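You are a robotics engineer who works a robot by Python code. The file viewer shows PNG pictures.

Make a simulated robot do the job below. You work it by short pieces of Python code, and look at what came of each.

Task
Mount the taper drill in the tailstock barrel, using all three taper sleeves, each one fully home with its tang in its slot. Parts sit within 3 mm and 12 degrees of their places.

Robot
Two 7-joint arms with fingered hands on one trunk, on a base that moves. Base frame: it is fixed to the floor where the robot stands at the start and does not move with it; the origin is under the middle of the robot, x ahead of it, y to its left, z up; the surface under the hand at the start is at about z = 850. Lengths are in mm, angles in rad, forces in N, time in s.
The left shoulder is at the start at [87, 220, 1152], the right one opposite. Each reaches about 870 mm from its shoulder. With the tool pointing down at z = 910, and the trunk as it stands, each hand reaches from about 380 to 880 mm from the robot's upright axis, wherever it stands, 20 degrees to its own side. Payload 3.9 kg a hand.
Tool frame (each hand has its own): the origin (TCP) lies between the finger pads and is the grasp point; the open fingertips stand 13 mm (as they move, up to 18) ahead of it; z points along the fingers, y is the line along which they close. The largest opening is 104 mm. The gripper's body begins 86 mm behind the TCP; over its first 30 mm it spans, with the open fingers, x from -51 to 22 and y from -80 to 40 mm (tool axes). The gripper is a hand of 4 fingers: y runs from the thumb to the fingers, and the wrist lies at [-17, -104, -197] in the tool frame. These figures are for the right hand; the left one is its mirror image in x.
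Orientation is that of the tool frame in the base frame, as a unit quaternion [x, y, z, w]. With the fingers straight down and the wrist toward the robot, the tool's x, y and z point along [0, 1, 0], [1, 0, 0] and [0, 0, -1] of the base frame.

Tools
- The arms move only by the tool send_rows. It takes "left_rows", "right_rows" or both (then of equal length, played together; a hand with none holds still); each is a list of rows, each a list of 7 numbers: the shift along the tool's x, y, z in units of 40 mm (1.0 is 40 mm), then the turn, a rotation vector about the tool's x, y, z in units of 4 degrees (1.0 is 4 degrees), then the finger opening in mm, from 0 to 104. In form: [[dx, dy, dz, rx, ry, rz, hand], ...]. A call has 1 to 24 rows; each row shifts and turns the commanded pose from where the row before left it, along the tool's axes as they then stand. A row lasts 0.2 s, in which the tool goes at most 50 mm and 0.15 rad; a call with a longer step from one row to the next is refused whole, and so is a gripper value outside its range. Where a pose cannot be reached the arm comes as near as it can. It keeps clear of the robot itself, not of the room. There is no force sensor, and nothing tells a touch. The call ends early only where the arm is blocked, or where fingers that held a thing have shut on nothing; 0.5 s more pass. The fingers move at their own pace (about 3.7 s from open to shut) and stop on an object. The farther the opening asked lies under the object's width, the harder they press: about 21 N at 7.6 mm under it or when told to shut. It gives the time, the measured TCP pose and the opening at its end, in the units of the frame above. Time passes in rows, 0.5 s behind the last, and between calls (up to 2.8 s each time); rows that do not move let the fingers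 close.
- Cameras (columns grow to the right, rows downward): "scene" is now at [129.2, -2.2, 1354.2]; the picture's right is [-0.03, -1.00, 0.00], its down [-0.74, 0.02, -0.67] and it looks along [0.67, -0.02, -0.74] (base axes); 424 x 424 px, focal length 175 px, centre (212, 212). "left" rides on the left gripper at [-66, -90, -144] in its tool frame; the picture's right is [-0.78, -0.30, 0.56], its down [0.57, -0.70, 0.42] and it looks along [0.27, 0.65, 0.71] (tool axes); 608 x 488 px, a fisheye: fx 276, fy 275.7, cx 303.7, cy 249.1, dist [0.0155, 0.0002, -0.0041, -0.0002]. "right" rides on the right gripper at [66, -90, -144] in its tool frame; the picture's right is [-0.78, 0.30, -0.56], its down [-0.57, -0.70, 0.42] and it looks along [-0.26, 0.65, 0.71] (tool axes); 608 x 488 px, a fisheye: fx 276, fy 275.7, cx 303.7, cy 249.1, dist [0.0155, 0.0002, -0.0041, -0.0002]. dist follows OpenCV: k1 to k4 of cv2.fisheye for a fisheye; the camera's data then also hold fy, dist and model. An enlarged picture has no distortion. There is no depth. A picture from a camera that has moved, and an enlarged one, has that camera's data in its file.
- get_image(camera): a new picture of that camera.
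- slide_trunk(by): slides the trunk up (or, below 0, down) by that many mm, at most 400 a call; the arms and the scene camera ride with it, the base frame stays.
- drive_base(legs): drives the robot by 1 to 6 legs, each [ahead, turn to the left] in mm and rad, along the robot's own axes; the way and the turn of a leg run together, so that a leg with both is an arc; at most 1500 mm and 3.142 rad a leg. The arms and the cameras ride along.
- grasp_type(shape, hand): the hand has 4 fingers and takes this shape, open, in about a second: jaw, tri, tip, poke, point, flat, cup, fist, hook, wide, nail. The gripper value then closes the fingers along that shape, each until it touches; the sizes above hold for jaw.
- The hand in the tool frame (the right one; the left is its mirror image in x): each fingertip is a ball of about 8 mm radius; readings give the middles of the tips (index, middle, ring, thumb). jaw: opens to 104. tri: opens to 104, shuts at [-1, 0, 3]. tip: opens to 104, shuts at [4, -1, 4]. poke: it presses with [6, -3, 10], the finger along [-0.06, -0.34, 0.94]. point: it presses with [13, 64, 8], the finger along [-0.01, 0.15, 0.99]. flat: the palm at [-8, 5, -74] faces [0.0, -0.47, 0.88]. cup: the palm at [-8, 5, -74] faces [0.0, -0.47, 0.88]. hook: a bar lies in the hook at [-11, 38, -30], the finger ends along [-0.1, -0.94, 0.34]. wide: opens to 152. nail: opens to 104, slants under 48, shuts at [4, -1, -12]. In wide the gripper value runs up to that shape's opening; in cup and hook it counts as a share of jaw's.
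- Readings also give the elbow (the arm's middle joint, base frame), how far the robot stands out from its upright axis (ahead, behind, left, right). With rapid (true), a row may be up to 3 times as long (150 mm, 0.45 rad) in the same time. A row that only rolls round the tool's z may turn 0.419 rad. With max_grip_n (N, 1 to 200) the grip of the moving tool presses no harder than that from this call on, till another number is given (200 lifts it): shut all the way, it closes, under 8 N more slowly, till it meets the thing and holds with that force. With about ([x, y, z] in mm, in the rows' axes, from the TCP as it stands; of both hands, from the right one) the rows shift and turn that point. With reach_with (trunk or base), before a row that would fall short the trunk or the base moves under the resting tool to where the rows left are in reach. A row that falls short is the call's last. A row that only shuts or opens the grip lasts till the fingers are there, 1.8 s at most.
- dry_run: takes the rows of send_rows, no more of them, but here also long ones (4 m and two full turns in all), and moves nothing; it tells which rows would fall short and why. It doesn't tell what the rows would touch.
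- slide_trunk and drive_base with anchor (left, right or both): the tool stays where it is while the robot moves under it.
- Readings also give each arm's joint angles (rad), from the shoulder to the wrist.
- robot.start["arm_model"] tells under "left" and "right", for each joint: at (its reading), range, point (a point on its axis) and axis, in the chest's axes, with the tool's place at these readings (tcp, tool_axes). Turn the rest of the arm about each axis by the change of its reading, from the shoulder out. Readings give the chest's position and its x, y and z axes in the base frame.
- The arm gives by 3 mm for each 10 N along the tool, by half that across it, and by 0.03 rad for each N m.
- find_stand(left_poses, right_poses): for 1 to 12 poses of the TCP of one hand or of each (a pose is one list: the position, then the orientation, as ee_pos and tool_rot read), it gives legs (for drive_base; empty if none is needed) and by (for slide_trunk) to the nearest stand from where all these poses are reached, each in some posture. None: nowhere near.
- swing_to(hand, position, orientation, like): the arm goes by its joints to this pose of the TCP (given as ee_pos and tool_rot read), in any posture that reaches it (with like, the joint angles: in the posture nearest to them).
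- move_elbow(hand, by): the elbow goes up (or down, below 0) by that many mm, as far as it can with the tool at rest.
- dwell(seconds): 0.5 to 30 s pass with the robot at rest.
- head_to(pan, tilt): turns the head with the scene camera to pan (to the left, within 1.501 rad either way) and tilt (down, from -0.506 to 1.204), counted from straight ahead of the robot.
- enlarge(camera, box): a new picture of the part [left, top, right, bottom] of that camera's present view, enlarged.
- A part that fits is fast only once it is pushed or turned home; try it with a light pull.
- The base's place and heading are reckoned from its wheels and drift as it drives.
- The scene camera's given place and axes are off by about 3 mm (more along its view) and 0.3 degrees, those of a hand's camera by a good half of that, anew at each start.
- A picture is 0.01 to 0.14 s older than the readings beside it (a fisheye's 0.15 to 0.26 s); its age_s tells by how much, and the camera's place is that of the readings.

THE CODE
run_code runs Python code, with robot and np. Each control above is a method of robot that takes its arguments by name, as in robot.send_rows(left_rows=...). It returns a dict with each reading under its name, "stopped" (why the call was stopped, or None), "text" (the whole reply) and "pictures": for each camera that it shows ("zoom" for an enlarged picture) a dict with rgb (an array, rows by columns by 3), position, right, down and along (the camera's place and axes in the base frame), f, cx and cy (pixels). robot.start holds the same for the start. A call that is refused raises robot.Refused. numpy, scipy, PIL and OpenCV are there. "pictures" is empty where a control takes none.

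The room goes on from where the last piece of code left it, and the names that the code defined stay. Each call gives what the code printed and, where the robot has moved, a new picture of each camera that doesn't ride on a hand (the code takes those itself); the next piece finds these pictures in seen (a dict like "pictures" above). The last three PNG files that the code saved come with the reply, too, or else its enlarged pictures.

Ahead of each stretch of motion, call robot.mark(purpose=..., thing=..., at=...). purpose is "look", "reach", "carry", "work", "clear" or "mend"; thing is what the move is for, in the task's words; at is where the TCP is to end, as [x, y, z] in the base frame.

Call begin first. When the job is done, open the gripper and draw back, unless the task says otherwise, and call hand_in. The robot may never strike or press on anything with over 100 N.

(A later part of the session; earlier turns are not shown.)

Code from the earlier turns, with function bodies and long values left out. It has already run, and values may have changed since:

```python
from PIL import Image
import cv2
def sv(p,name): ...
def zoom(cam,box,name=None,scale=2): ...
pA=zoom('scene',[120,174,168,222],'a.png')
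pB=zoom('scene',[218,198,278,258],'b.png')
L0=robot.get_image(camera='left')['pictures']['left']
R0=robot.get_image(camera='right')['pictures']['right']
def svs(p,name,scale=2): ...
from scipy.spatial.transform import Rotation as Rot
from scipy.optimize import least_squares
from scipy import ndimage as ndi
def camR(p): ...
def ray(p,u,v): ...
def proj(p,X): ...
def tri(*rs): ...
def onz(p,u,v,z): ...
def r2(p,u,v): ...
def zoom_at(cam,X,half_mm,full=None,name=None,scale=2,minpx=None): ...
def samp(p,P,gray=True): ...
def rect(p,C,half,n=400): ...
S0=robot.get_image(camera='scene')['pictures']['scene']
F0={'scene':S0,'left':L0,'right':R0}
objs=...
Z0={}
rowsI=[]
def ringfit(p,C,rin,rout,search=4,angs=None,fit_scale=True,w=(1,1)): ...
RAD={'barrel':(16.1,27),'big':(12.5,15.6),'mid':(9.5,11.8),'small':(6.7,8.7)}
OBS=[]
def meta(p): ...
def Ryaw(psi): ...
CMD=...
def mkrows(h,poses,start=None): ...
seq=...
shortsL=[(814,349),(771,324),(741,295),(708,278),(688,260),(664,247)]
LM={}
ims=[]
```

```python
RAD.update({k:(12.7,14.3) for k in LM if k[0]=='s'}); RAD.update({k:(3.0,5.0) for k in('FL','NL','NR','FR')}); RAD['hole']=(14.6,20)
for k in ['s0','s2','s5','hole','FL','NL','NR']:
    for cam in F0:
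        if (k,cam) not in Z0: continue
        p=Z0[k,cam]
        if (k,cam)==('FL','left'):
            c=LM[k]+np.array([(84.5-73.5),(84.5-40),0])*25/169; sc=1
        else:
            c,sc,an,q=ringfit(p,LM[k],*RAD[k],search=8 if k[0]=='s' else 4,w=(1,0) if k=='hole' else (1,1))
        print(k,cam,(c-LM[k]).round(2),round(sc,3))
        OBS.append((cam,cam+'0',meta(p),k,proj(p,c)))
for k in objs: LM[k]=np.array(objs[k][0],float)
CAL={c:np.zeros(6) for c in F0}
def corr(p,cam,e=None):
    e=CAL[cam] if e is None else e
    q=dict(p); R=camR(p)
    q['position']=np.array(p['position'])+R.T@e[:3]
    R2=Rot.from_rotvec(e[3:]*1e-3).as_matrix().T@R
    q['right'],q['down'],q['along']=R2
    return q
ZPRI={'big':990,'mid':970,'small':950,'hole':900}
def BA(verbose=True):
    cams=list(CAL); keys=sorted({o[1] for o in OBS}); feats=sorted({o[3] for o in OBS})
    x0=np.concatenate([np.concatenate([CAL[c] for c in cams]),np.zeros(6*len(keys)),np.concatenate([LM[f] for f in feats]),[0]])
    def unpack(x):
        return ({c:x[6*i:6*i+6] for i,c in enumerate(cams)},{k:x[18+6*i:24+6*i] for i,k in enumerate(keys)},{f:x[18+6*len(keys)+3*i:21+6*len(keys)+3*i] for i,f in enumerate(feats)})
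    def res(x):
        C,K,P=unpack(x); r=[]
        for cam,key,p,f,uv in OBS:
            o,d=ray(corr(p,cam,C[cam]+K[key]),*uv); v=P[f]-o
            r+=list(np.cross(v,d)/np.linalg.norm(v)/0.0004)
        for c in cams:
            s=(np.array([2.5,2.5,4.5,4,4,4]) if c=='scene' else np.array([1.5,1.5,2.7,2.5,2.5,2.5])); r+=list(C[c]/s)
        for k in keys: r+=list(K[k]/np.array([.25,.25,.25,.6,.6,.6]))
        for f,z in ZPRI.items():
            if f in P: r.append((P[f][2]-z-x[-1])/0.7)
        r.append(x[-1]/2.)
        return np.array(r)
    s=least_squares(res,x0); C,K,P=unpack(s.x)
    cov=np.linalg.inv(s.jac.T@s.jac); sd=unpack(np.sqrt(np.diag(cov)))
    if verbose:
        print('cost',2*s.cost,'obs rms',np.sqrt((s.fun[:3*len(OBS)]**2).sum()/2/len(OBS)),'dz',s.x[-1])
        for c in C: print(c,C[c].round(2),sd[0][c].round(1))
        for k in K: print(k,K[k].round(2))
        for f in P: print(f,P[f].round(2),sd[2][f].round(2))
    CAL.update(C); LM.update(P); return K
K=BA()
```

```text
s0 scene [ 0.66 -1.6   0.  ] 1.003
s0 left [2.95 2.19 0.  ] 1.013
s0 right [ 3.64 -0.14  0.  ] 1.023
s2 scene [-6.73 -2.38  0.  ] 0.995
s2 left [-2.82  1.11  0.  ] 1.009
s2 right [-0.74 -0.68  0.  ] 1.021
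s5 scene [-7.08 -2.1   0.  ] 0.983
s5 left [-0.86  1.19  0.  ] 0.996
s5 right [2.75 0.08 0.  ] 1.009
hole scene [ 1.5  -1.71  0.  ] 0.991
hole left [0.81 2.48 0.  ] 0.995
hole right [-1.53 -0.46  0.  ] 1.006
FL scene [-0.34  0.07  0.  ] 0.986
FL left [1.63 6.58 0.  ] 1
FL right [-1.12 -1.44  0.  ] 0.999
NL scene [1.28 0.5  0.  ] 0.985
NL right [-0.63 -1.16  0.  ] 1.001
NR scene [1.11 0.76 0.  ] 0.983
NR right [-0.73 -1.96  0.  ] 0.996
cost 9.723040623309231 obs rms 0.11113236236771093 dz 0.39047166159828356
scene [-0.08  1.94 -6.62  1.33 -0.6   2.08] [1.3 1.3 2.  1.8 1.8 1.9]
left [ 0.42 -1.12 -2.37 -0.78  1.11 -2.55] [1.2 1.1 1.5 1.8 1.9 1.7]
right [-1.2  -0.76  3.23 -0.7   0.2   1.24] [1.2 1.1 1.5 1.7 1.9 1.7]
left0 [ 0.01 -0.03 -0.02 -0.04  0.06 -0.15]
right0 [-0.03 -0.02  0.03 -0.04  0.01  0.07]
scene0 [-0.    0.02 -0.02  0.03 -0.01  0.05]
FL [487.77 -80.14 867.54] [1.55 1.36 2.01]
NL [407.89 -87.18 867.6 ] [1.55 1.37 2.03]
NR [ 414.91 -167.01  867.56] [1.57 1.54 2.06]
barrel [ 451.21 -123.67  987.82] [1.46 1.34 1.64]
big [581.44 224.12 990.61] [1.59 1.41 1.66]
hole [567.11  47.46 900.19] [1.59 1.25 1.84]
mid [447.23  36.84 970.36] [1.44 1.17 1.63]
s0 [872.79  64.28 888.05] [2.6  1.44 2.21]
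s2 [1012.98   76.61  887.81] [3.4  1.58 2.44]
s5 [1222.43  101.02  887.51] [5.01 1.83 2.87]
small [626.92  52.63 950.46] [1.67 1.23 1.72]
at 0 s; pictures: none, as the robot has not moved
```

```python
from scipy.spatial.transform import Slerp
from scipy.interpolate import CubicSpline, PchipInterpolator
GR={'left':104.,'right':104.}
LAST=robot.start
def ease(n):
    t=np.arange(1,n+1)/n
    return 0.5*(3*t**2-2*t**3)+0.5*(1-np.cos(np.pi*t))/2
def line(h,p1,R1=None,g=None,n=None,vmax=35,wmax=0.12,start=None):
    p0,R0=start or CMD[h]; p1=np.array(p1,float); R1=R0 if R1 is None else R1; g0=GR[h]; g=g0 if g is None else g
    ang=Rot.from_matrix(R0.T@R1).magnitude()
    if n is None: n=max(2,int(np.ceil(1.55*max(np.linalg.norm(p1-p0)/vmax,ang/wmax))))
    sl=Slerp([0,1],Rot.from_matrix([R0,R1]))
    return [(p0+(p1-p0)*s,sl(min(s,1)).as_matrix(),g) for s in ease(n)]
def bez(h,ctrl,R1=None,g=None,n=16,rot_span=(0,1),start=None):
    p0,R0=start or CMD[h]; R1=R0 if R1 is None else R1; g=GR[h] if g is None else g
    P=np.array([p0]+[np.array(c,float) for c in ctrl]); t=np.linspace(0,1,400)[:,None,None]
    Q=np.repeat(P[None],400,0)
    while Q.shape[1]>1: Q=Q[:,:-1]*(1-t)+Q[:,1:]*t
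    Q=Q[:,0]; s=np.r_[0,np.cumsum(np.linalg.norm(np.diff(Q,axis=0),axis=1))]; s/=s[-1]
    sl=Slerp([0,1],Rot.from_matrix([R0,R1])); out=[]
    for e in ease(n):
        u=np.clip((e-rot_span[0])/(rot_span[1]-rot_span[0]),0,1)
        out.append((np.array([np.interp(e,s,Q[:,i]) for i in range(3)]),sl(u).as_matrix(),g))
    return out
def pose(h,r=None):
    r=r or LAST
    return np.array(r[h+'_ee_pos'],float),Rot.from_quat(r[h+'_tool_rot']).as_matrix()
def report(h='left'):
    p,R=pose(h)
    print(h,'t',LAST['clock'],'pos',p,'err',(p-CMD[h][0]).round(2),'rot err deg',np.degrees(Rot.from_matrix(R@CMD[h][1].T).as_rotvec()).round(2),'grip',LAST[h+'_grip_width'],'tips',LAST[h+'_fingertips'],'stopped',LAST['stopped'])
def go(left=None,right=None,**kw):
    global LAST
    a={}
    if left: a['left_rows']=mkrows('left',left)
    if right: a['right_rows']=mkrows('right',right)
    LAST=robot.send_rows(**a,**kw)
    for h,ps in(('left',left),('right',right)):
        if ps:
            CMD[h]=[np.array(ps[-1][0],float),ps[-1][1]]; GR[h]=ps[-1][2]; report(h)
    if LAST['stopped']: print(LAST['text'])
    return LAST
lp=bez('left',[[581.4,224.1,1110],[581.4,224.1,1025]],Ryaw(0),g=56,n=14)
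rp=line('right',[550,-360,1135],Ryaw(62),n=14)
d=robot.dry_run(left_rows=mkrows('left',lp),right_rows=mkrows('right',rp)); print(d['text'])
if d['text'].startswith('every row'):
    robot.mark(purpose='reach',thing='large taper sleeve',at=[581.4,224.1,988])
    LAST=robot.grasp_type(shape='tri',hand='left'); report()
    go(lp,rp); print(LAST['text'])
```

```text
every row is in reach
left fingertips at the last pose, as now bent (base frame): [[640.0, 212.0, 1022.0], [641.0, 235.0, 1021.0], [641.0, 259.0, 1025.0], [521.0, 224.0, 1024.0]]
right fingertips at the last pose, as now bent (base frame): [[567.0, -302.0, 1133.0], [587.0, -312.0, 1132.0], [608.0, -324.0, 1136.0], [522.0, -413.0, 1135.0]]
left t 0.9 pos [ 560.   246.6 1188.7] err [0. 0. 0.] rot err deg [0. 0. 0.] grip 103.9 tips [[-11.1, 59.4, 3.3], [11.2, 59.9, 3.6], [30.6, -8.2, -49.8], [0.4, -60.1, 0.5]] stopped None
left t 4.1 pos [ 579.7  222.7 1024.6] err [-1.7 -1.4 -0.4] rot err deg [-0.08  0.08  0.  ] grip 55.3 tips [[-10.1, 35.2, 4.4], [10.9, 36.1, 3.5], [29.6, -6.7, -53.1], [-0.1, -37.0, 2.5]] stopped None
right t 4.1 pos [ 549.3 -361.4 1136.9] err [-0.7 -1.4  1.9] rot err deg [-0.03 -0.11  0.09] grip 103.8 tips [[11.2, 58.8, 3.6], [-11.8, 60.1, 3.8], [-35.1, 60.2, -0.1], [0.4, -60.2, 0.9]] stopped None
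clock: 4.1
left_ee_pos: [579.7, 222.7, 1024.6]
left_tool_rot: [0.707, 0.707, -0.001, 0.0]
left_grip_width: 55.3
left_shape: tri
left_fingertips: [[-10.1, 35.2, 4.4], [10.9, 36.1, 3.5], [29.6, -6.7, -53.1], [-0.1, -37.0, 2.5]]
left_joint angles: [0.714, 1.122, -0.459, 2.143, 0.93, -1.545, 0.909]
left_elbow: [239.0, 457.5, 1075.0]
right_ee_pos: [549.3, -361.4, 1136.9]
right_tool_rot: [0.241, 0.97, 0.0, 0.001]
right_grip_width: 103.8
right_shape: jaw
right_fingertips: [[11.2, 58.8, 3.6], [-11.8, 60.1, 3.8], [-35.1, 60.2, -0.1], [0.4, -60.2, 0.9]]
right_joint angles: [0.963, 1.52, -0.417, 1.59, 2.093, -1.545, -0.63]
right_elbow: [193.6, -488.6, 1192.0]
left joints allow a turn about the tool's z of: [3.665, -2.618]
right joints allow a turn about the tool's z of: [3.84, -0.698]
trunk travel left (down, up): [-596.0, 344.0]
robot x, y, heading: [4.6, -1.4, 0.006]
stands out: [650.0, 235.0, 533.0, 551.0]
chest position: [1.3, -0.6, 1144.8]
chest axes: [[1.0, 0.0, -0.0002], [0.0, 1.0, 0.0002], [0.0002, -0.0002, 1.0]]
head pan, tilt: [-0.028, 0.834]
at 4 s; pictures: scene
```

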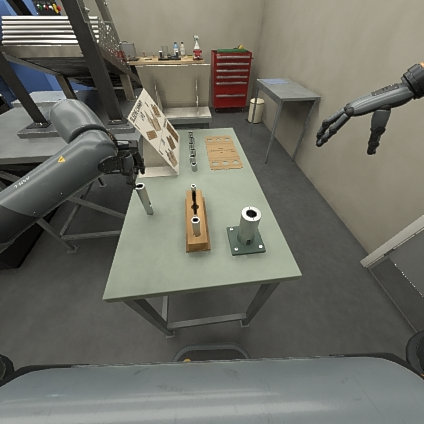

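```python
def fulls():
    return {c:robot.get_image(camera=c)['pictures'][c] for c in('scene','left','right')}
F1=fulls()
for c in F1: print(meta(F1[c]))
r=robot.get_image(camera='left'); print(r.keys()); print(r['text'])
svs(F1['left'],'a.png',1.6); svs(F1['right'],'b.png',1.6)
zoom_at('scene',[581,224,1010],80,F1['scene'],'c.png')
```

```text
{'position': array([ 129.2,   -2.4, 1355.5]), 'right': array([-2.820e-02, -9.996e-01, -2.000e-04]), 'down': array([-0.7405,  0.021 , -0.6717]), 'along': array([ 0.6714, -0.0188, -0.7408]), 'f': 174.6, 'cx': 212.0, 'cy': 212.0, 'age_s': 0.041}
{'position': array([ 489.5,  156.9, 1169.4]), 'right': array([-0.2971, -0.7757, -0.5568]), 'down': array([-0.7018,  0.5729, -0.4234]), 'along': array([ 0.6474,  0.2649, -0.7145]), 'f': 276.0, 'cx': 303.7, 'cy': 249.1, 'fy': 275.7, 'dist': array([ 0.0155,  0.0002, -0.0041, -0.0002]), 'model': 'fisheye', 'age_s': 0.177}
{'position': array([ 448.1, -408. , 1279.6]), 'right': array([ 0.8242, -0.1004,  0.5574]), 'down': array([ 0.1778, -0.8886, -0.4229]), 'along': array([ 0.5378,  0.4476, -0.7145]), 'f': 276.0, 'cx': 303.7, 'cy': 249.1, 'fy': 275.7, 'dist': array([ 0.0155,  0.0002, -0.0041, -0.0002]), 'model': 'fisheye', 'age_s': 0.195}
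dict_keys(['stopped', 'text', 'taken', 'pictures'])
taken
at 4 s; pictures: a.png, b.png, c.png
```

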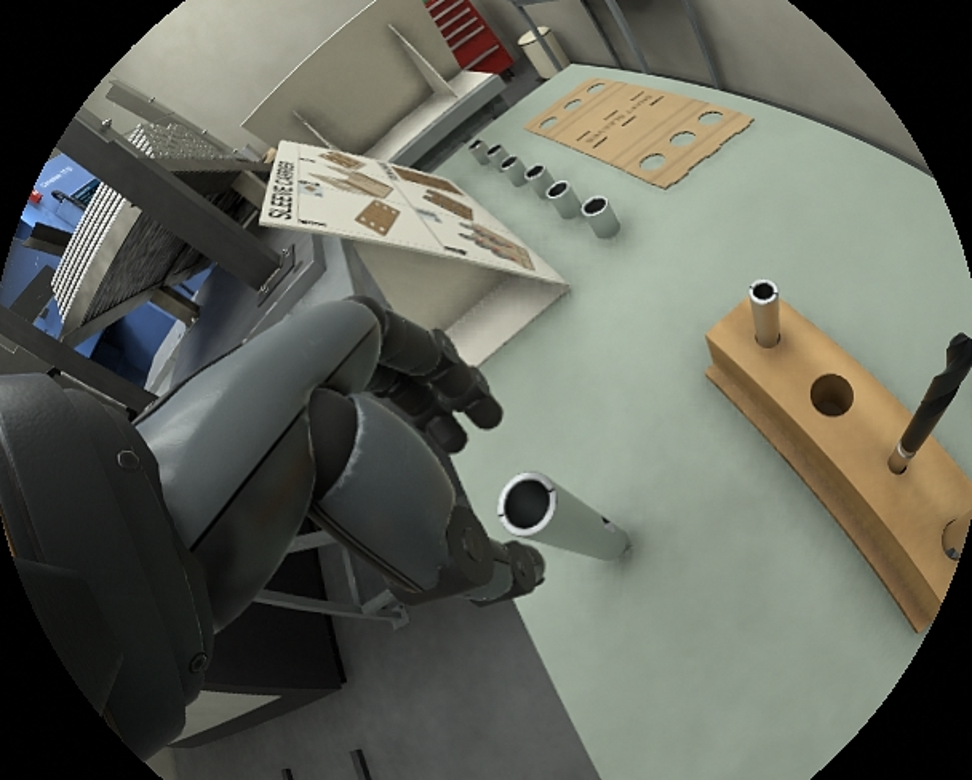

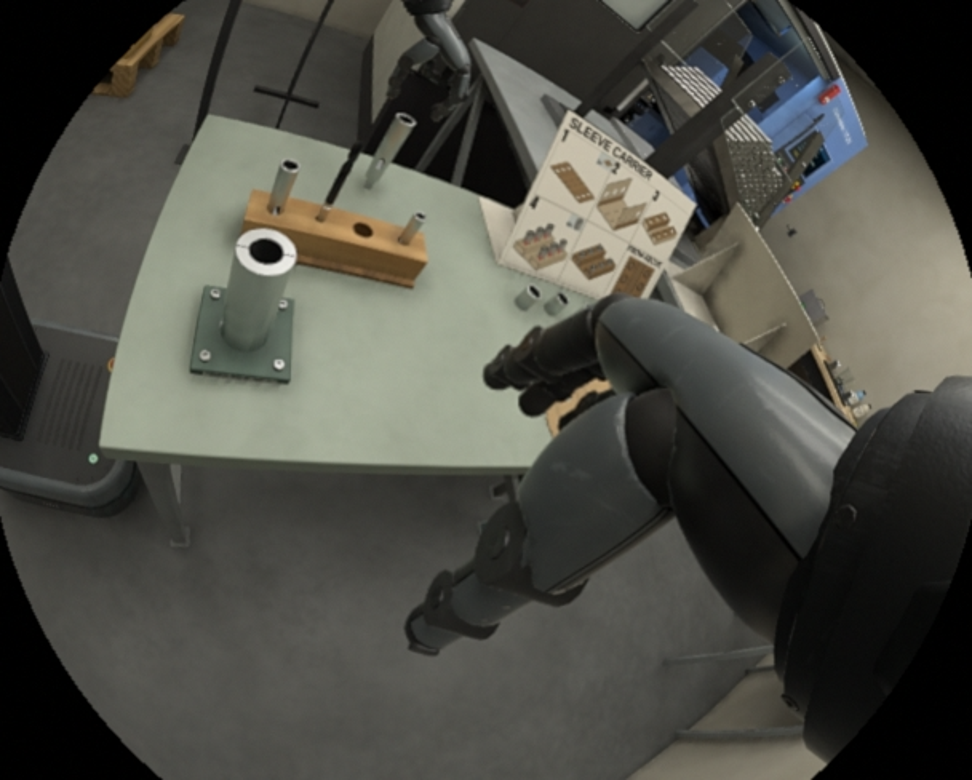

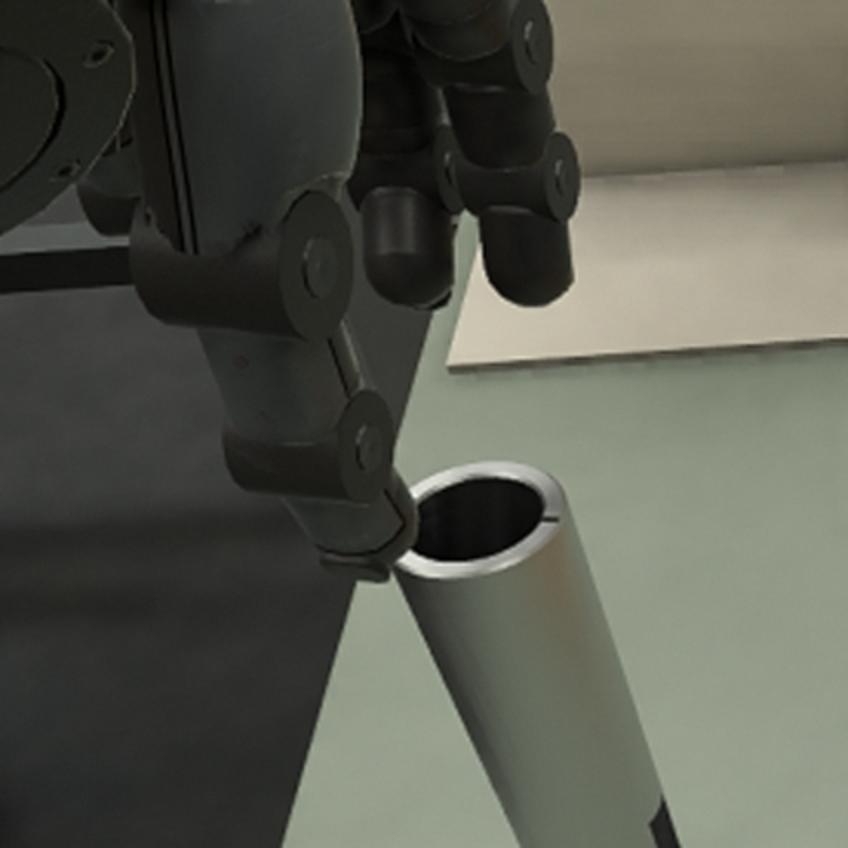

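```python
def observe(F,cam,key,feats,add=True,search=3):
    ims=[]
    for k in feats:
        try:
            p=zoom_at(cam,LM[k],max(RAD[k][1]*2.2,25),F[cam])
        except Exception as e:
            print(k,e); continue
        q=corr(p,cam)
        c,sc,an,qual=ringfit(q,LM[k],*RAD[k],search=search,w=(1,0) if k=='hole' else (1,1))
        print(cam,k,(c-LM[k]).round(2),round(sc,3),round(an,1),round(qual))
        if add: OBS.append((cam,key,meta(p),k,proj(q,c)))
        im=np.ascontiguousarray(rect(q,c,RAD[k][1]*1.4,140))
        for rr in RAD[k]: cv2.circle(im,(int(69.5*16),int(69.5*16)),int(rr*sc/(RAD[k][1]*1.4)*69.5*16),(255,0,0),1,cv2.LINE_AA,4)
        ims.append(im)
    while len(ims)<9: ims.append(np.zeros((140,140,3),np.uint8))
    return np.hstack(ims)
a=observe(F1,'left','left1',['big','small','hole','s0','s2'])
b=observe(F1,'right','right1',['barrel','big','mid','small','hole','s0','NL','NR','FL'])
c=observe(F1,'scene','scene1',['barrel','mid','small','s0','NL','NR','FL'])
Image.fromarray(np.vstack([a,b,c])).save('a.png')
K=BA()
```

```text
left big [-0.21 -0.3   0.  ] 1.011 84.5 181
left small [-0.28 -1.4   0.  ] 0.999 28.2 211
left hole [-0.74 -1.23  0.  ] 1.005 1.5 82
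left s0 [ 0.58 -1.3   0.  ] 1.025 21.5 178
left s2 [ 0.48 -1.17  0.  ] 1.0 30.8 119
right barrel [ 0.18 -2.2   0.  ] 1.006 5.2 178
right big [3.36 0.14 0.  ] 0.99 140.0 0
right mid [-0.22 -5.81  0.  ] 0.943 105.0 94
right small [-2.34 -4.89  0.  ] 0.975 29.8 77
right hole [-1.52 -4.57  0.  ] 0.986 4.8 59
right s0 [-4.95 -4.11  0.  ] 0.993 81.8 91
right NL [ 0.25 -2.99  0.  ] 0.995 110.8 145
right NR [ 0.3  -2.17  0.  ] 0.997 129.2 118
right FL [-0.24 -2.82  0.  ] 0.985 171.5 176
scene barrel [0.1  0.02 0.  ] 1.013 5.0 150
scene mid [0.1  0.04 0.  ] 1.002 105.0 224
scene small [-0.04  0.02  0.  ] 0.997 30.2 167
scene s0 [-0.02  0.02  0.  ] 1.016 40.5 130
scene NL [0.06 0.05 0.  ] 1.005 71.8 139
scene NR [0.04 0.01 0.  ] 1.002 170.8 182
scene FL [ 0.14 -0.03  0.  ] 1.001 129.0 148
cost 267.89654988525604 obs rms 1.4858388303808474 dz -0.17733458334614322
scene [-0.2   2.65 -7.61  1.44 -0.18  1.24] [1.  1.  1.5 1.2 1.4 1.5]
left [ 0.15 -0.41 -1.01  0.1   2.43 -1.89] [0.9 0.9 1.1 1.4 1.3 1.4]
right [-1.15 -2.23  2.22 -1.02  1.53 -2.29] [0.7 0.7 1.2 1.1 1.2 1.3]
left0 [ 0.1  -0.07 -0.35  0.02  0.77 -0.44]
left1 [-0.09  0.06  0.34 -0.02 -0.63  0.33]
right0 [-0.34  0.19  0.49 -0.9  -0.61  0.17]
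right1 [ 0.31 -0.26 -0.47  0.84  0.7  -0.3 ]
scene0 [ 0.01 -0.03 -0.03  0.01 -0.01  0.32]
scene1 [-0.01  0.06  0.    0.02  0.   -0.29]
FL [487.6  -80.47 866.57] [0.73 0.64 1.23]
NL [407.66 -87.7  866.32] [0.84 0.69 1.22]
NR [ 414.8  -167.69  866.65] [0.8  0.65 1.23]
barrel [ 450.99 -123.88  987.58] [0.73 0.59 1.12]
big [581.24 224.19 990.87] [0.89 0.95 1.18]
hole [566.78  47.4  899.27] [0.74 0.72 1.19]
mid [446.95  36.89 969.04] [0.82 0.74 1.13]
s0 [870.81  64.22 888.91] [0.89 0.8  1.36]
s2 [1010.59   76.35  888.62] [1.41 0.92 1.59]
s5 [1216.96  100.53  889.64] [2.47 1.16 1.96]
small [626.47  52.68 950.09] [0.71 0.7  1.17]
at 4 s; pictures: a.png
```

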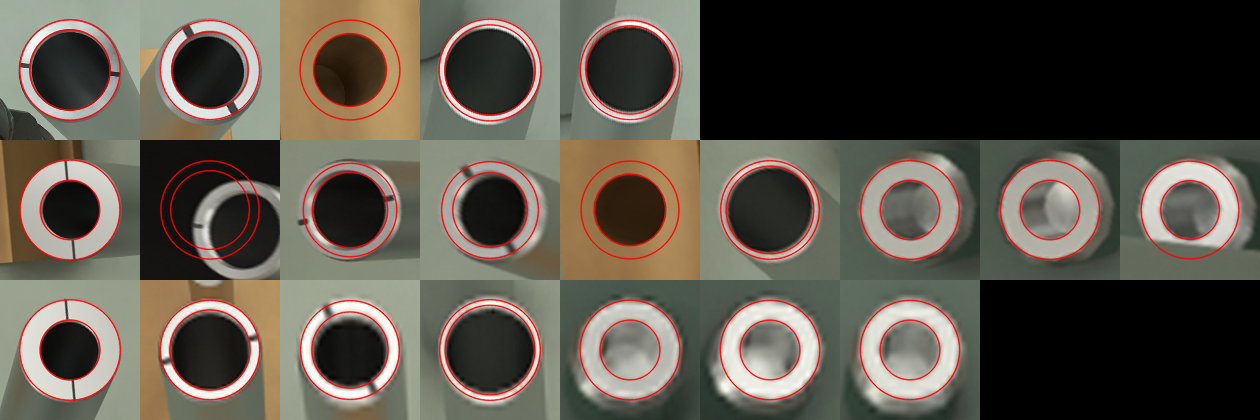

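```python
OBS[:]=[o for o in OBS if not(o[1]=='right1' and o[3] in('big','mid','small','s0'))]
K=BA(False)
OBS[:]=[o for o in OBS if not(o[1]=='right1')]
b=observe(F1,'right','right1',['barrel','big','mid','hole','s0','NL','NR','FL'],search=5)
K=BA()
Image.fromarray(b).save('b.png')
def draw(p,items,name,scale=2):
    im=np.array(Image.fromarray(p['rgb']).resize((int(p['rgb'].shape[1]*scale),int(p['rgb'].shape[0]*scale)),Image.BICUBIC))
    for P,col in items:
        uv=proj(p,np.array(P,float))*scale-0.5
        cv2.polylines(im,[np.round(uv*16).astype(np.int32)],False,col,1,cv2.LINE_AA,4)
    if name: Image.fromarray(im).save(name)
    return im
def circ(C,r,n=(0,0,1)):
    n=np.array(n,float); n/=np.linalg.norm(n); a=np.cross(n,[0.3,0.8,0.1]); a/=np.linalg.norm(a); b=np.cross(n,a)
    t=np.linspace(0,2*np.pi,60)[:,None]; return np.array(C)+r*(np.cos(t)*a+np.sin(t)*b)
def tipsW(h='left'):
    p,R=pose(h); return [p+R@np.array(t) for t in LAST[h+'_fingertips']]
def tipitems(q): return [(circ(t,8,t-q['position']),(255,0,0)) for i,t in enumerate(tipsW()) if i!=2]
q=corr(zoom_at('left',[581,224,1010],60,F1['left']),'left')
draw(q,tipitems(q)+[(circ(LM['big'],16),(0,255,0))],'a.png',1.5)
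q=corr(zoom_at('scene',[581,224,1010],60,F1['scene']),'scene')
draw(q,tipitems(q)+[(circ(LM['big'],16),(0,255,0))],'c.png',2);
```

```text
right barrel [-0.19 -0.72  0.  ] 1.006 5.2 159
right big [-2.21 -5.31  0.  ] 1.003 84.8 78
right mid [-0.38 -3.61  0.  ] 0.972 47.5 87
right hole [-1.11 -1.59  0.  ] 0.989 6.5 66
right s0 [-3.42 -1.21  0.  ] 0.996 160.8 90
right NL [-0.08 -0.89  0.  ] 0.998 114.8 144
right NR [ 0.02 -0.6   0.  ] 0.996 112.2 105
right FL [-0.35 -0.87  0.  ] 0.986 172.5 174
cost 68.62523329886952 obs rms 0.4235965140742609 dz 1.2750462925270833
scene [-0.64  2.75 -5.71  4.85  0.68  0.69] [1.  1.  1.5 1.2 1.4 1.5]
left [ 0.2  -0.57 -1.54  2.42  0.98 -5.13] [0.9 0.9 1.1 1.4 1.3 1.4]
right [-1.55 -0.85  2.07  2.04  4.11  2.34] [0.7 0.7 1.2 1.1 1.2 1.3]
left0 [ 0.11  0.17 -0.49  0.05  0.62 -0.12]
left1 [-0.11 -0.19  0.47  0.08 -0.56 -0.18]
right0 [-0.3   0.16  0.39 -0.54 -0.74 -1.06]
right1 [ 0.26 -0.19 -0.38  0.66  0.98  1.19]
scene0 [-0.02 -0.01 -0.02  0.05  0.02  0.05]
scene1 [ 0.01  0.03  0.    0.06 -0.   -0.03]
FL [488.77 -80.31 868.9 ] [0.73 0.64 1.22]
NL [409.06 -87.33 868.63] [0.84 0.69 1.22]
NR [ 416.07 -167.    868.78] [0.8  0.65 1.23]
barrel [ 451.87 -123.51  988.91] [0.73 0.59 1.12]
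big [581.81 223.66 991.35] [0.9  0.95 1.18]
hole [567.72  47.08 901.45] [0.75 0.72 1.19]
mid [448.05  36.61 970.71] [0.82 0.74 1.13]
s0 [872.39  63.87 890.68] [0.89 0.8  1.36]
s2 [1012.78   76.13  890.43] [1.42 0.92 1.59]
s5 [1221.54  100.46  890.94] [2.49 1.16 1.96]
small [627.32  52.31 951.76] [0.73 0.7  1.18]
at 4 s; pictures: b.png, a.png, c.png
```

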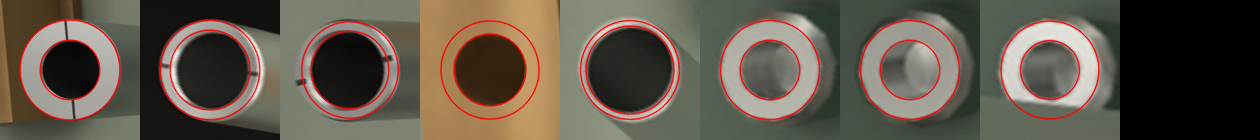

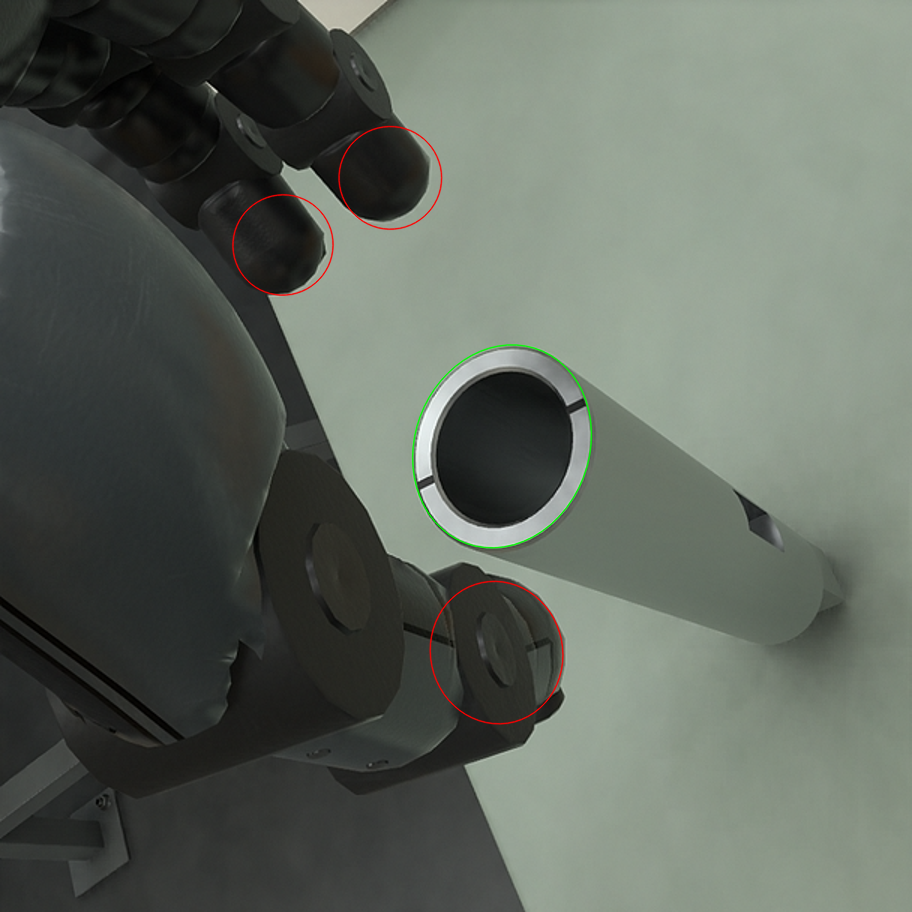

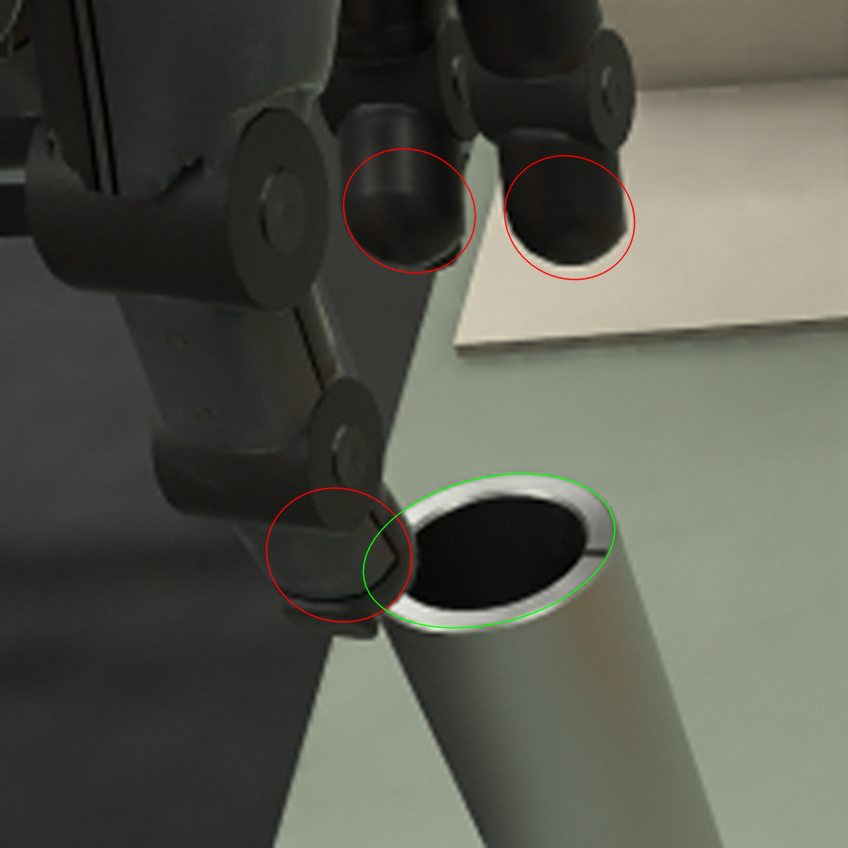

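```python
def oncyl(p,u,v,C,r):
    o,d=ray(p,u,v); a=d[:2]@d[:2]; w=o[:2]-np.array(C[:2]); b=2*w@d[:2]; c=w@w-r*r
    disc=b*b-4*a*c; t=(-b-np.sqrt(max(disc,0)))/(2*a); return (o+t*d).round(1)
qB=corr(pB,'scene'); qA=corr(pA,'scene')
for uv in [(411,589),(465,584),(398,651),(451,645),(380,662)]: print('barrel',oncyl(qB,uv[0]/2,uv[1]/2,LM['barrel'],27))
for uv in [(516,502),(529,476),(541,572),(553,548)]: print('big win',oncyl(qA,uv[0]/2,uv[1]/2,LM['big'],13.8))
for uv in [(565,673),(583,726),(520,694)]: print('big tang',oncyl(qA,uv[0]/2,uv[1]/2,LM['big'],12.5))
q=corr(zoom_at('right',[581.8,223.7,920],75,F1['right']),'right')
draw(q,[(circ([581.8,223.7,z],12.5+(z-850)/140*3.5),(255,0,0)) for z in(851,871,891,911,991)],'a.png',1.5)
q=corr(zoom_at('right',[510,41,960],75,F1['right']),'right','' if False else None)
draw(q,[],'b.png',1.5)
q=corr(zoom_at('left',[510,41,960],60,F1['left']),'left')
draw(q,[],'c.png',1.5);
```

```text
barrel [ 425.1 -120.   895.1]
barrel [ 426.4 -132.3  894.6]
barrel [ 425.  -120.8  869.8]
barrel [ 426.8 -133.4  868.9]
barrel [ 425.5 -117.5  864.4]
big win [577.6 210.5 918.3]
big win [587.7 210.7 915.8]
big win [577.4 210.6 898.2]
big win [587.6 211.  895. ]
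big tang [575.8 212.7 868.9]
big tang [575.4 212.9 852.2]
big tang [569.6 220.9 869.3]
at 4 s; pictures: a.png, b.png, c.png
```

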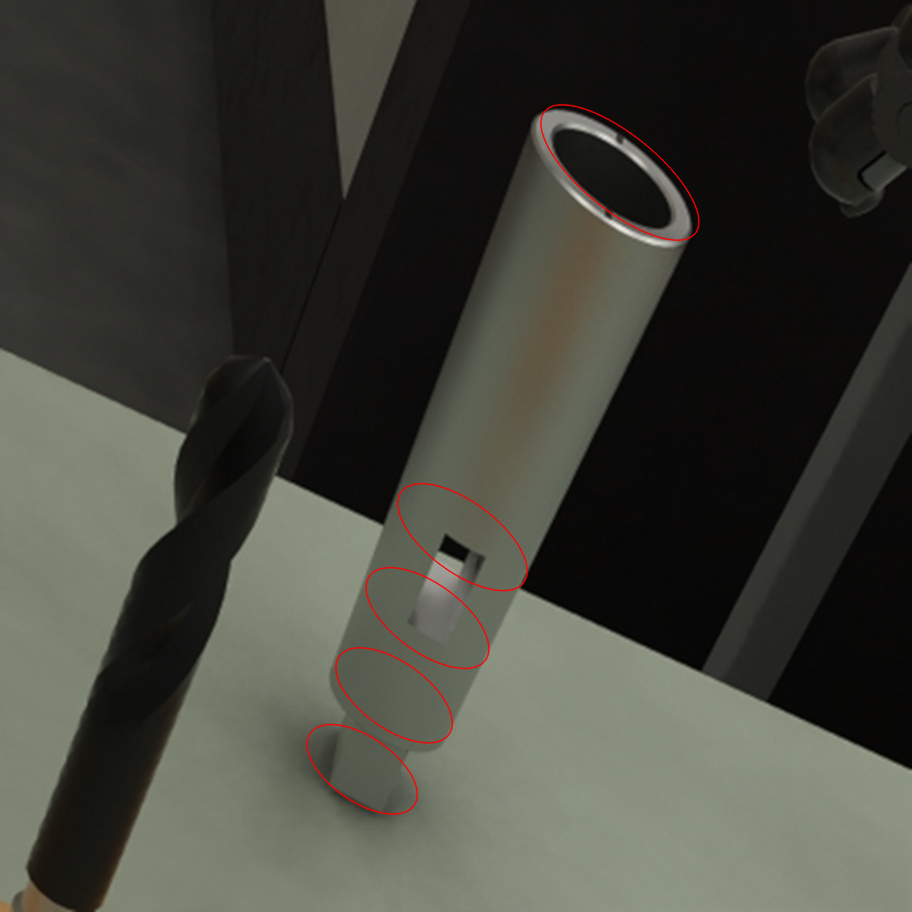

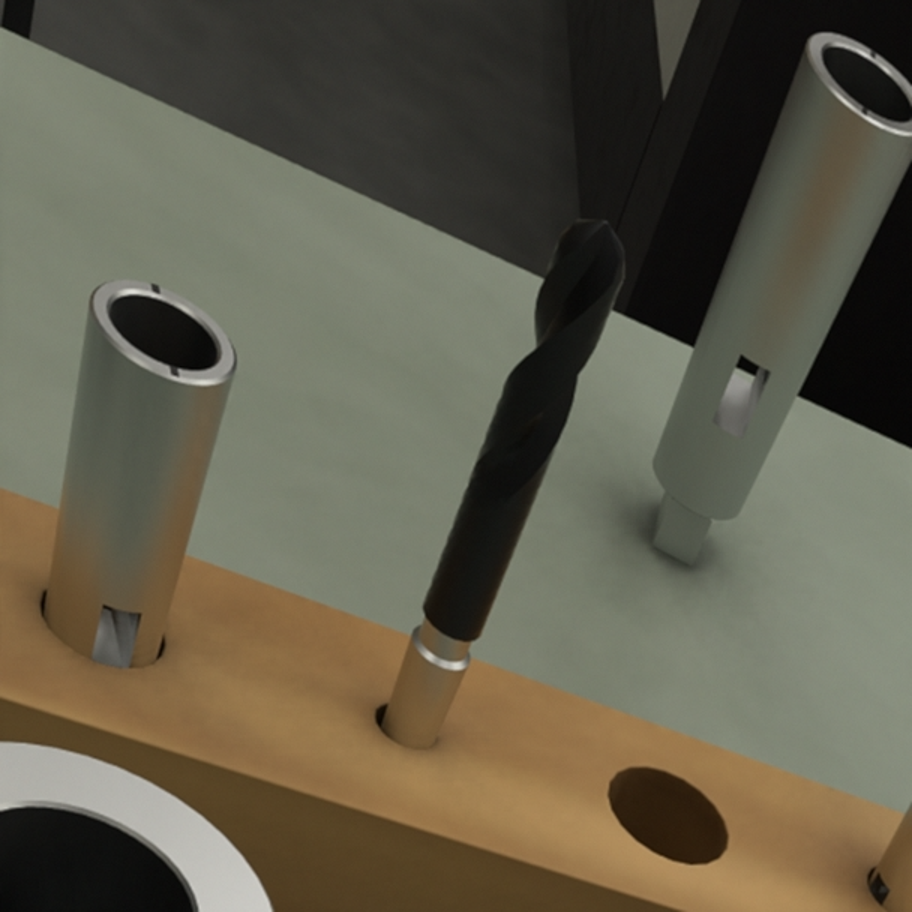

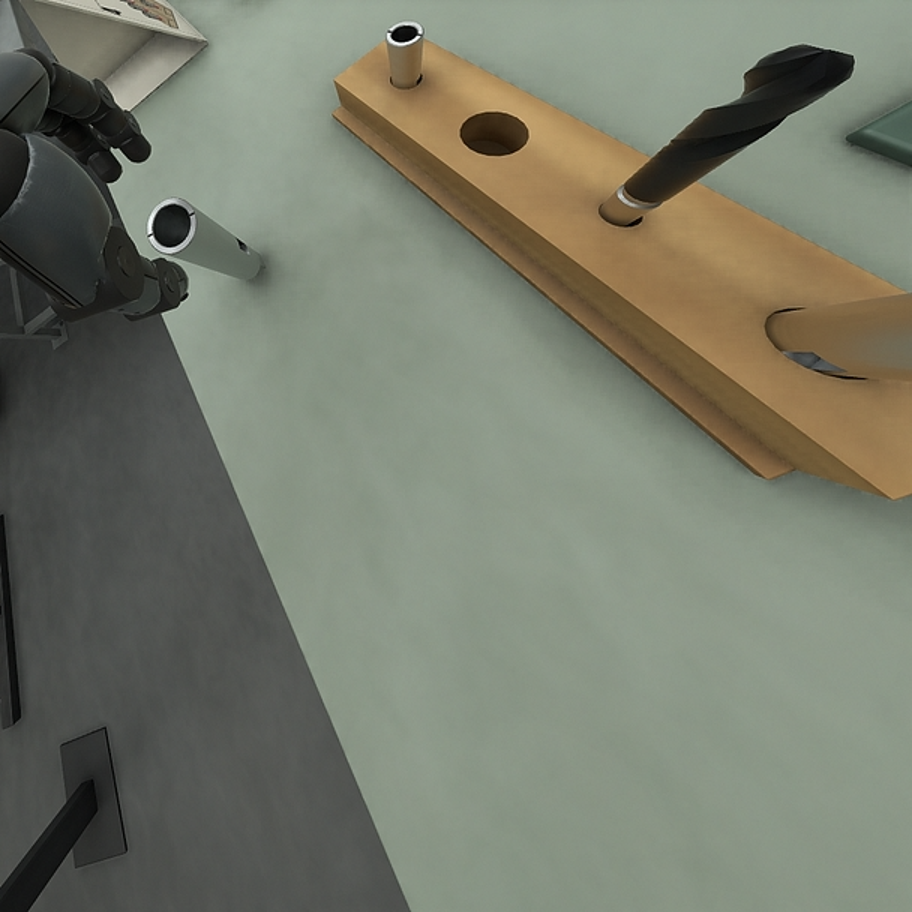

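```python
robot.mark(purpose='reach',thing='large taper sleeve',at=[581.3,223.5,985.5])
ps=line('left',[583.0,224.7,985.5],g=42,n=5)
ps+=[(ps[-1][0],ps[-1][1],0)]
go(ps)
F2=fulls()
q=corr(zoom_at('left',[581.8,223.7,975],50,F2['left']),'left')
draw(q,tipitems(q)+[(circ(LM['big'],16),(0,255,0))],'a.png',1.5)
q=corr(zoom_at('right',[581.8,223.7,930],90,F2['right']),'right',CAL['right']+K['right1'])
draw(q,tipitems(q)+[(circ([581.8,223.7,z],12.5+(z-850)/140*3.5),(0,255,0)) for z in(869,991.3)],'b.png',1.5)
q=corr(zoom_at('scene',[581.8,223.7,930],90,F2['scene']),'scene')
draw(q,tipitems(q)+[(circ([581.8,223.7,z],12.5+(z-850)/140*3.5),(0,255,0)) for z in(869,991.3)],'c.png',2);
```

```text
left t 7.3 pos [583.  226.1 986.1] err [0.  1.4 0.6] rot err deg [ 0.  0. -0.] grip 24.2 tips [[-8.5, 19.9, 4.9], [11.2, 14.0, 1.5], [29.9, -7.1, -60.3], [1.4, -21.1, 2.4]] stopped None
at 7 s; pictures: scene, a.png, b.png, c.png
```

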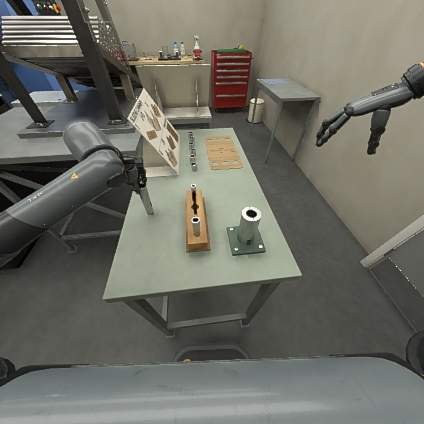

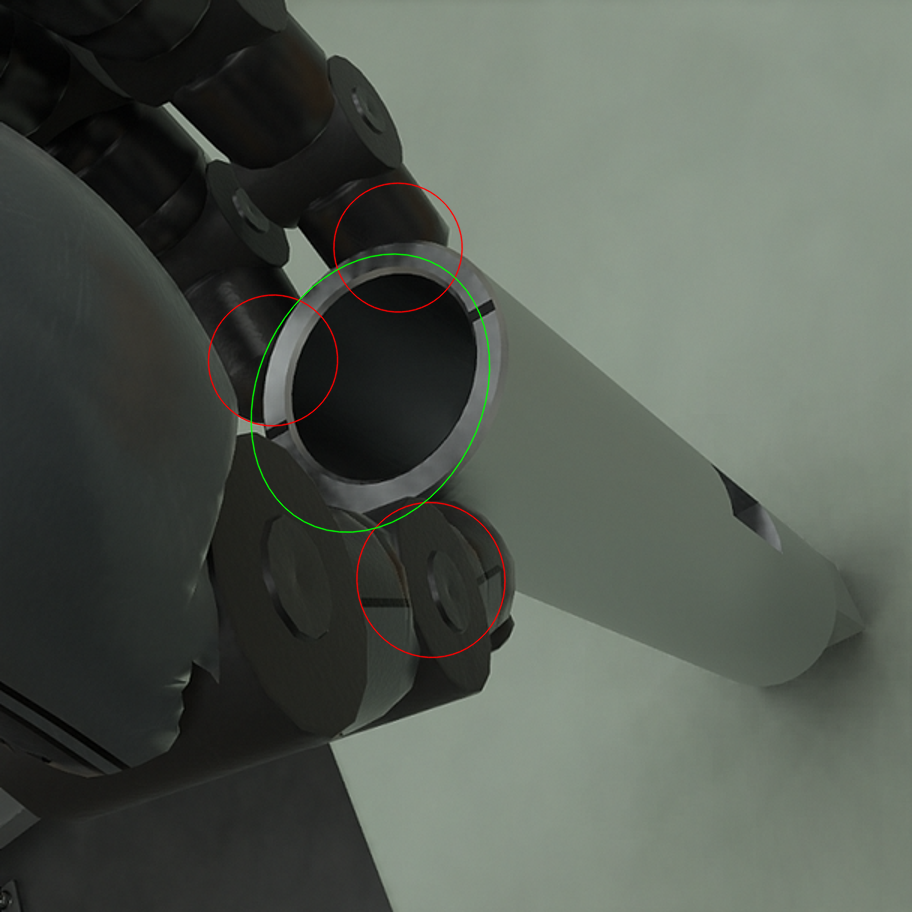

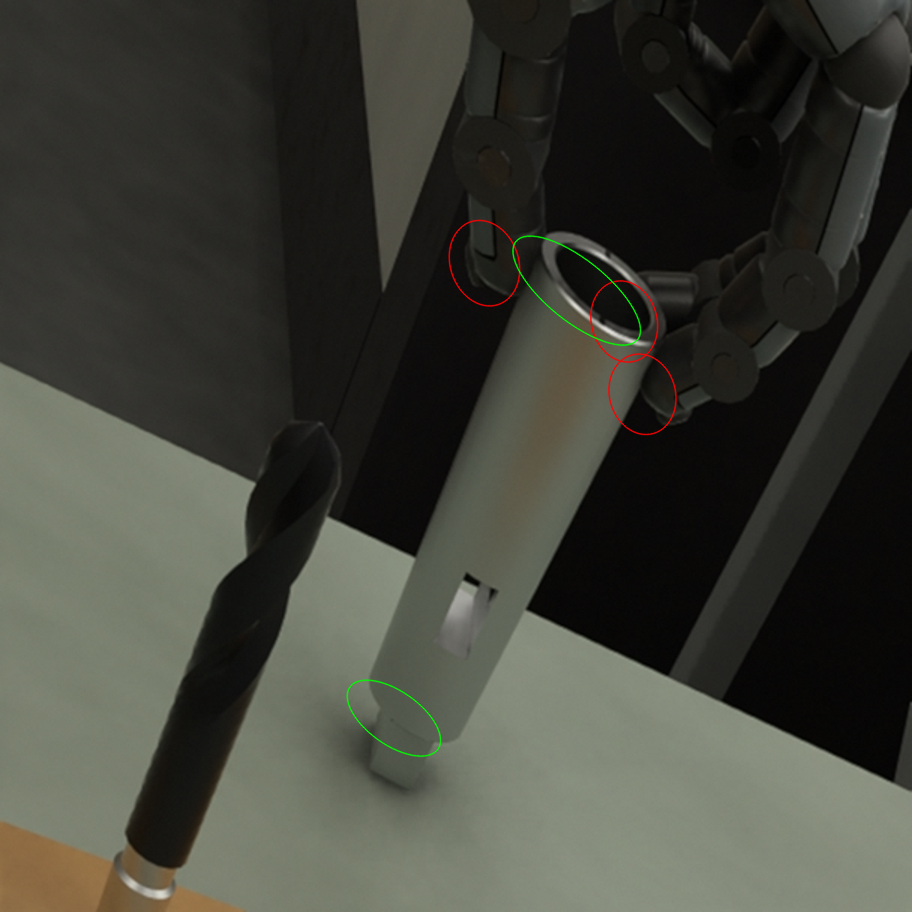

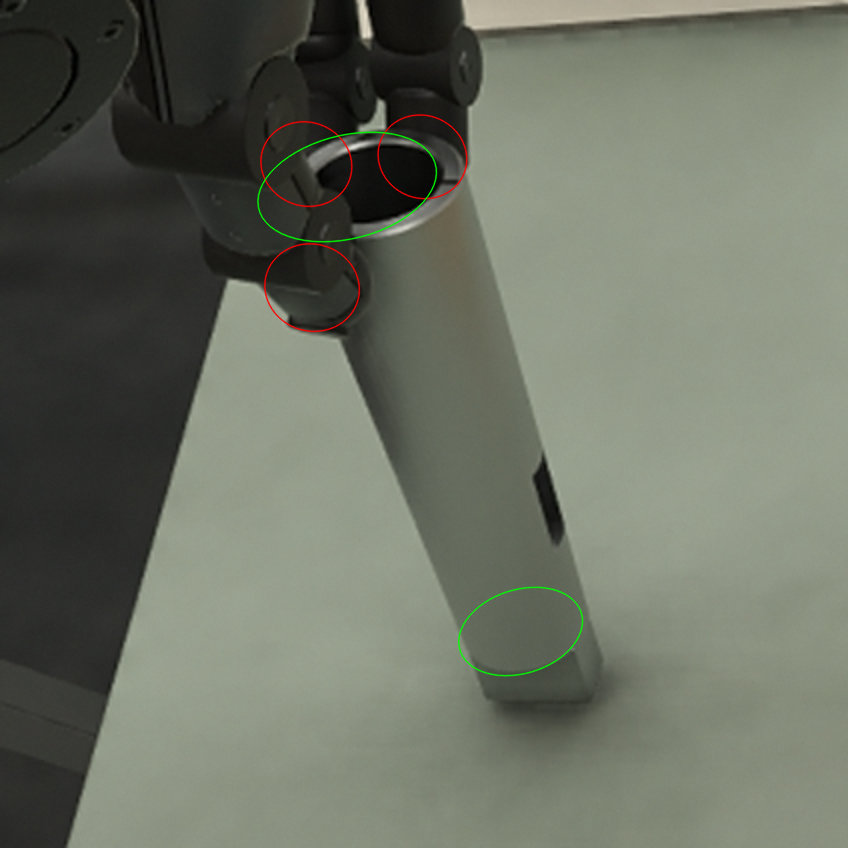

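```python
for c in F2: print(c,F1[c]['position'],F2[c]['position'],F1[c]['along'],F2[c]['along'])
a=observe(F2,'left','left2',['small','hole','s0','s2'],search=5)
b=observe(F2,'right','right2',['barrel','hole','s0','NL','NR','FL'],search=5)
c=observe(F2,'scene','scene2',['barrel','mid','small','s0','NL','NR','FL'],search=5)
Image.fromarray(np.vstack([a,b,c])).save('a.png')
print(LAST['text'])
```

```text
scene [ 129.2   -2.4 1355.5] [ 129.3   -2.2 1355.5] [ 0.6714 -0.0188 -0.7408] [ 0.6714 -0.0189 -0.7409]
left [ 489.5  156.9 1169.4] [ 492.4  160.5 1129.2] [ 0.6474  0.2649 -0.7145] [ 0.649   0.2662 -0.7127]
right [ 448.1 -408.  1279.6] [ 449.4 -408.  1280.5] [ 0.5378  0.4476 -0.7145] [ 0.5393  0.4454 -0.7148]
left small [-0.02  2.29  0.  ] 0.988 28.2 136
left hole [0.04 2.23 0.  ] 0.998 1.5 86
left s0 [-0.47  2.78  0.  ] 0.993 30.2 152
left s2 [0.23 2.73 0.  ] 0.993 52.5 112
right barrel [2.25 3.09 0.  ] 1.022 5.0 176
right hole [3.38 4.74 0.  ] 1.005 2.8 60
right s0 [4.86 3.44 0.  ] 1.011 85.0 88
right NL [1.96 3.73 0.  ] 1.01 115.2 138
right NR [1.78 3.03 0.  ] 1.008 125.0 104
right FL [2.37 3.55 0.  ] 0.999 171.5 179
scene barrel [-0.04  0.02  0.  ] 1.011 5.0 149
scene mid [0.25 0.01 0.  ] 1.002 105.0 224
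scene small [-0.08  0.05  0.  ] 0.994 30.2 162
scene s0 [-0.2  -0.02  0.  ] 1.014 40.2 131
scene NL [ 0.05 -0.04  0.  ] 1.003 74.5 129
scene NR [ 0.04 -0.04  0.  ] 1.003 172.8 185
scene FL [ 0.06 -0.09  0.  ] 1.0 111.8 147
clock: 7.3
left_ee_pos: [583.0, 226.1, 986.1]
left_tool_rot: [0.707, 0.707, 0.0, 0.0]
left_grip_width: 24.2
left_shape: tri
left_fingertips: [[-8.5, 19.9, 4.9], [11.2, 14.0, 1.5], [29.9, -7.1, -60.3], [1.4, -21.1, 2.4]]
left_joint angles: [0.641, 1.11, -0.499, 2.14, 0.852, -1.47, 0.913]
left_elbow: [229.1, 458.2, 1063.0]
right_ee_pos: [549.4, -361.0, 1137.0]
right_tool_rot: [0.242, 0.97, -0.002, 0.001]
right_grip_width: 103.8
right_shape: jaw
right_fingertips: [[11.2, 58.8, 3.6], [-11.8, 60.1, 3.8], [-35.1, 60.2, -0.1], [0.4, -60.2, 0.9]]
right_joint angles: [0.965, 1.52, -0.417, 1.59, 2.091, -1.545, -0.627]
right_elbow: [193.6, -488.6, 1192.0]
left joints allow a turn about the tool's z of: [3.665, -2.094]
trunk travel left (down, up): [-596.0, 344.0]
robot x, y, heading: [4.6, -1.4, 0.006]
stands out: [639.0, 235.0, 535.0, 550.0]
chest position: [1.4, -0.4, 1144.8]
chest axes: [[1.0, 0.0, -0.0002], [0.0, 1.0, 0.0], [0.0002, 0.0, 1.0]]
head pan, tilt: [-0.028, 0.834]
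at 7 s; pictures: a.png
```

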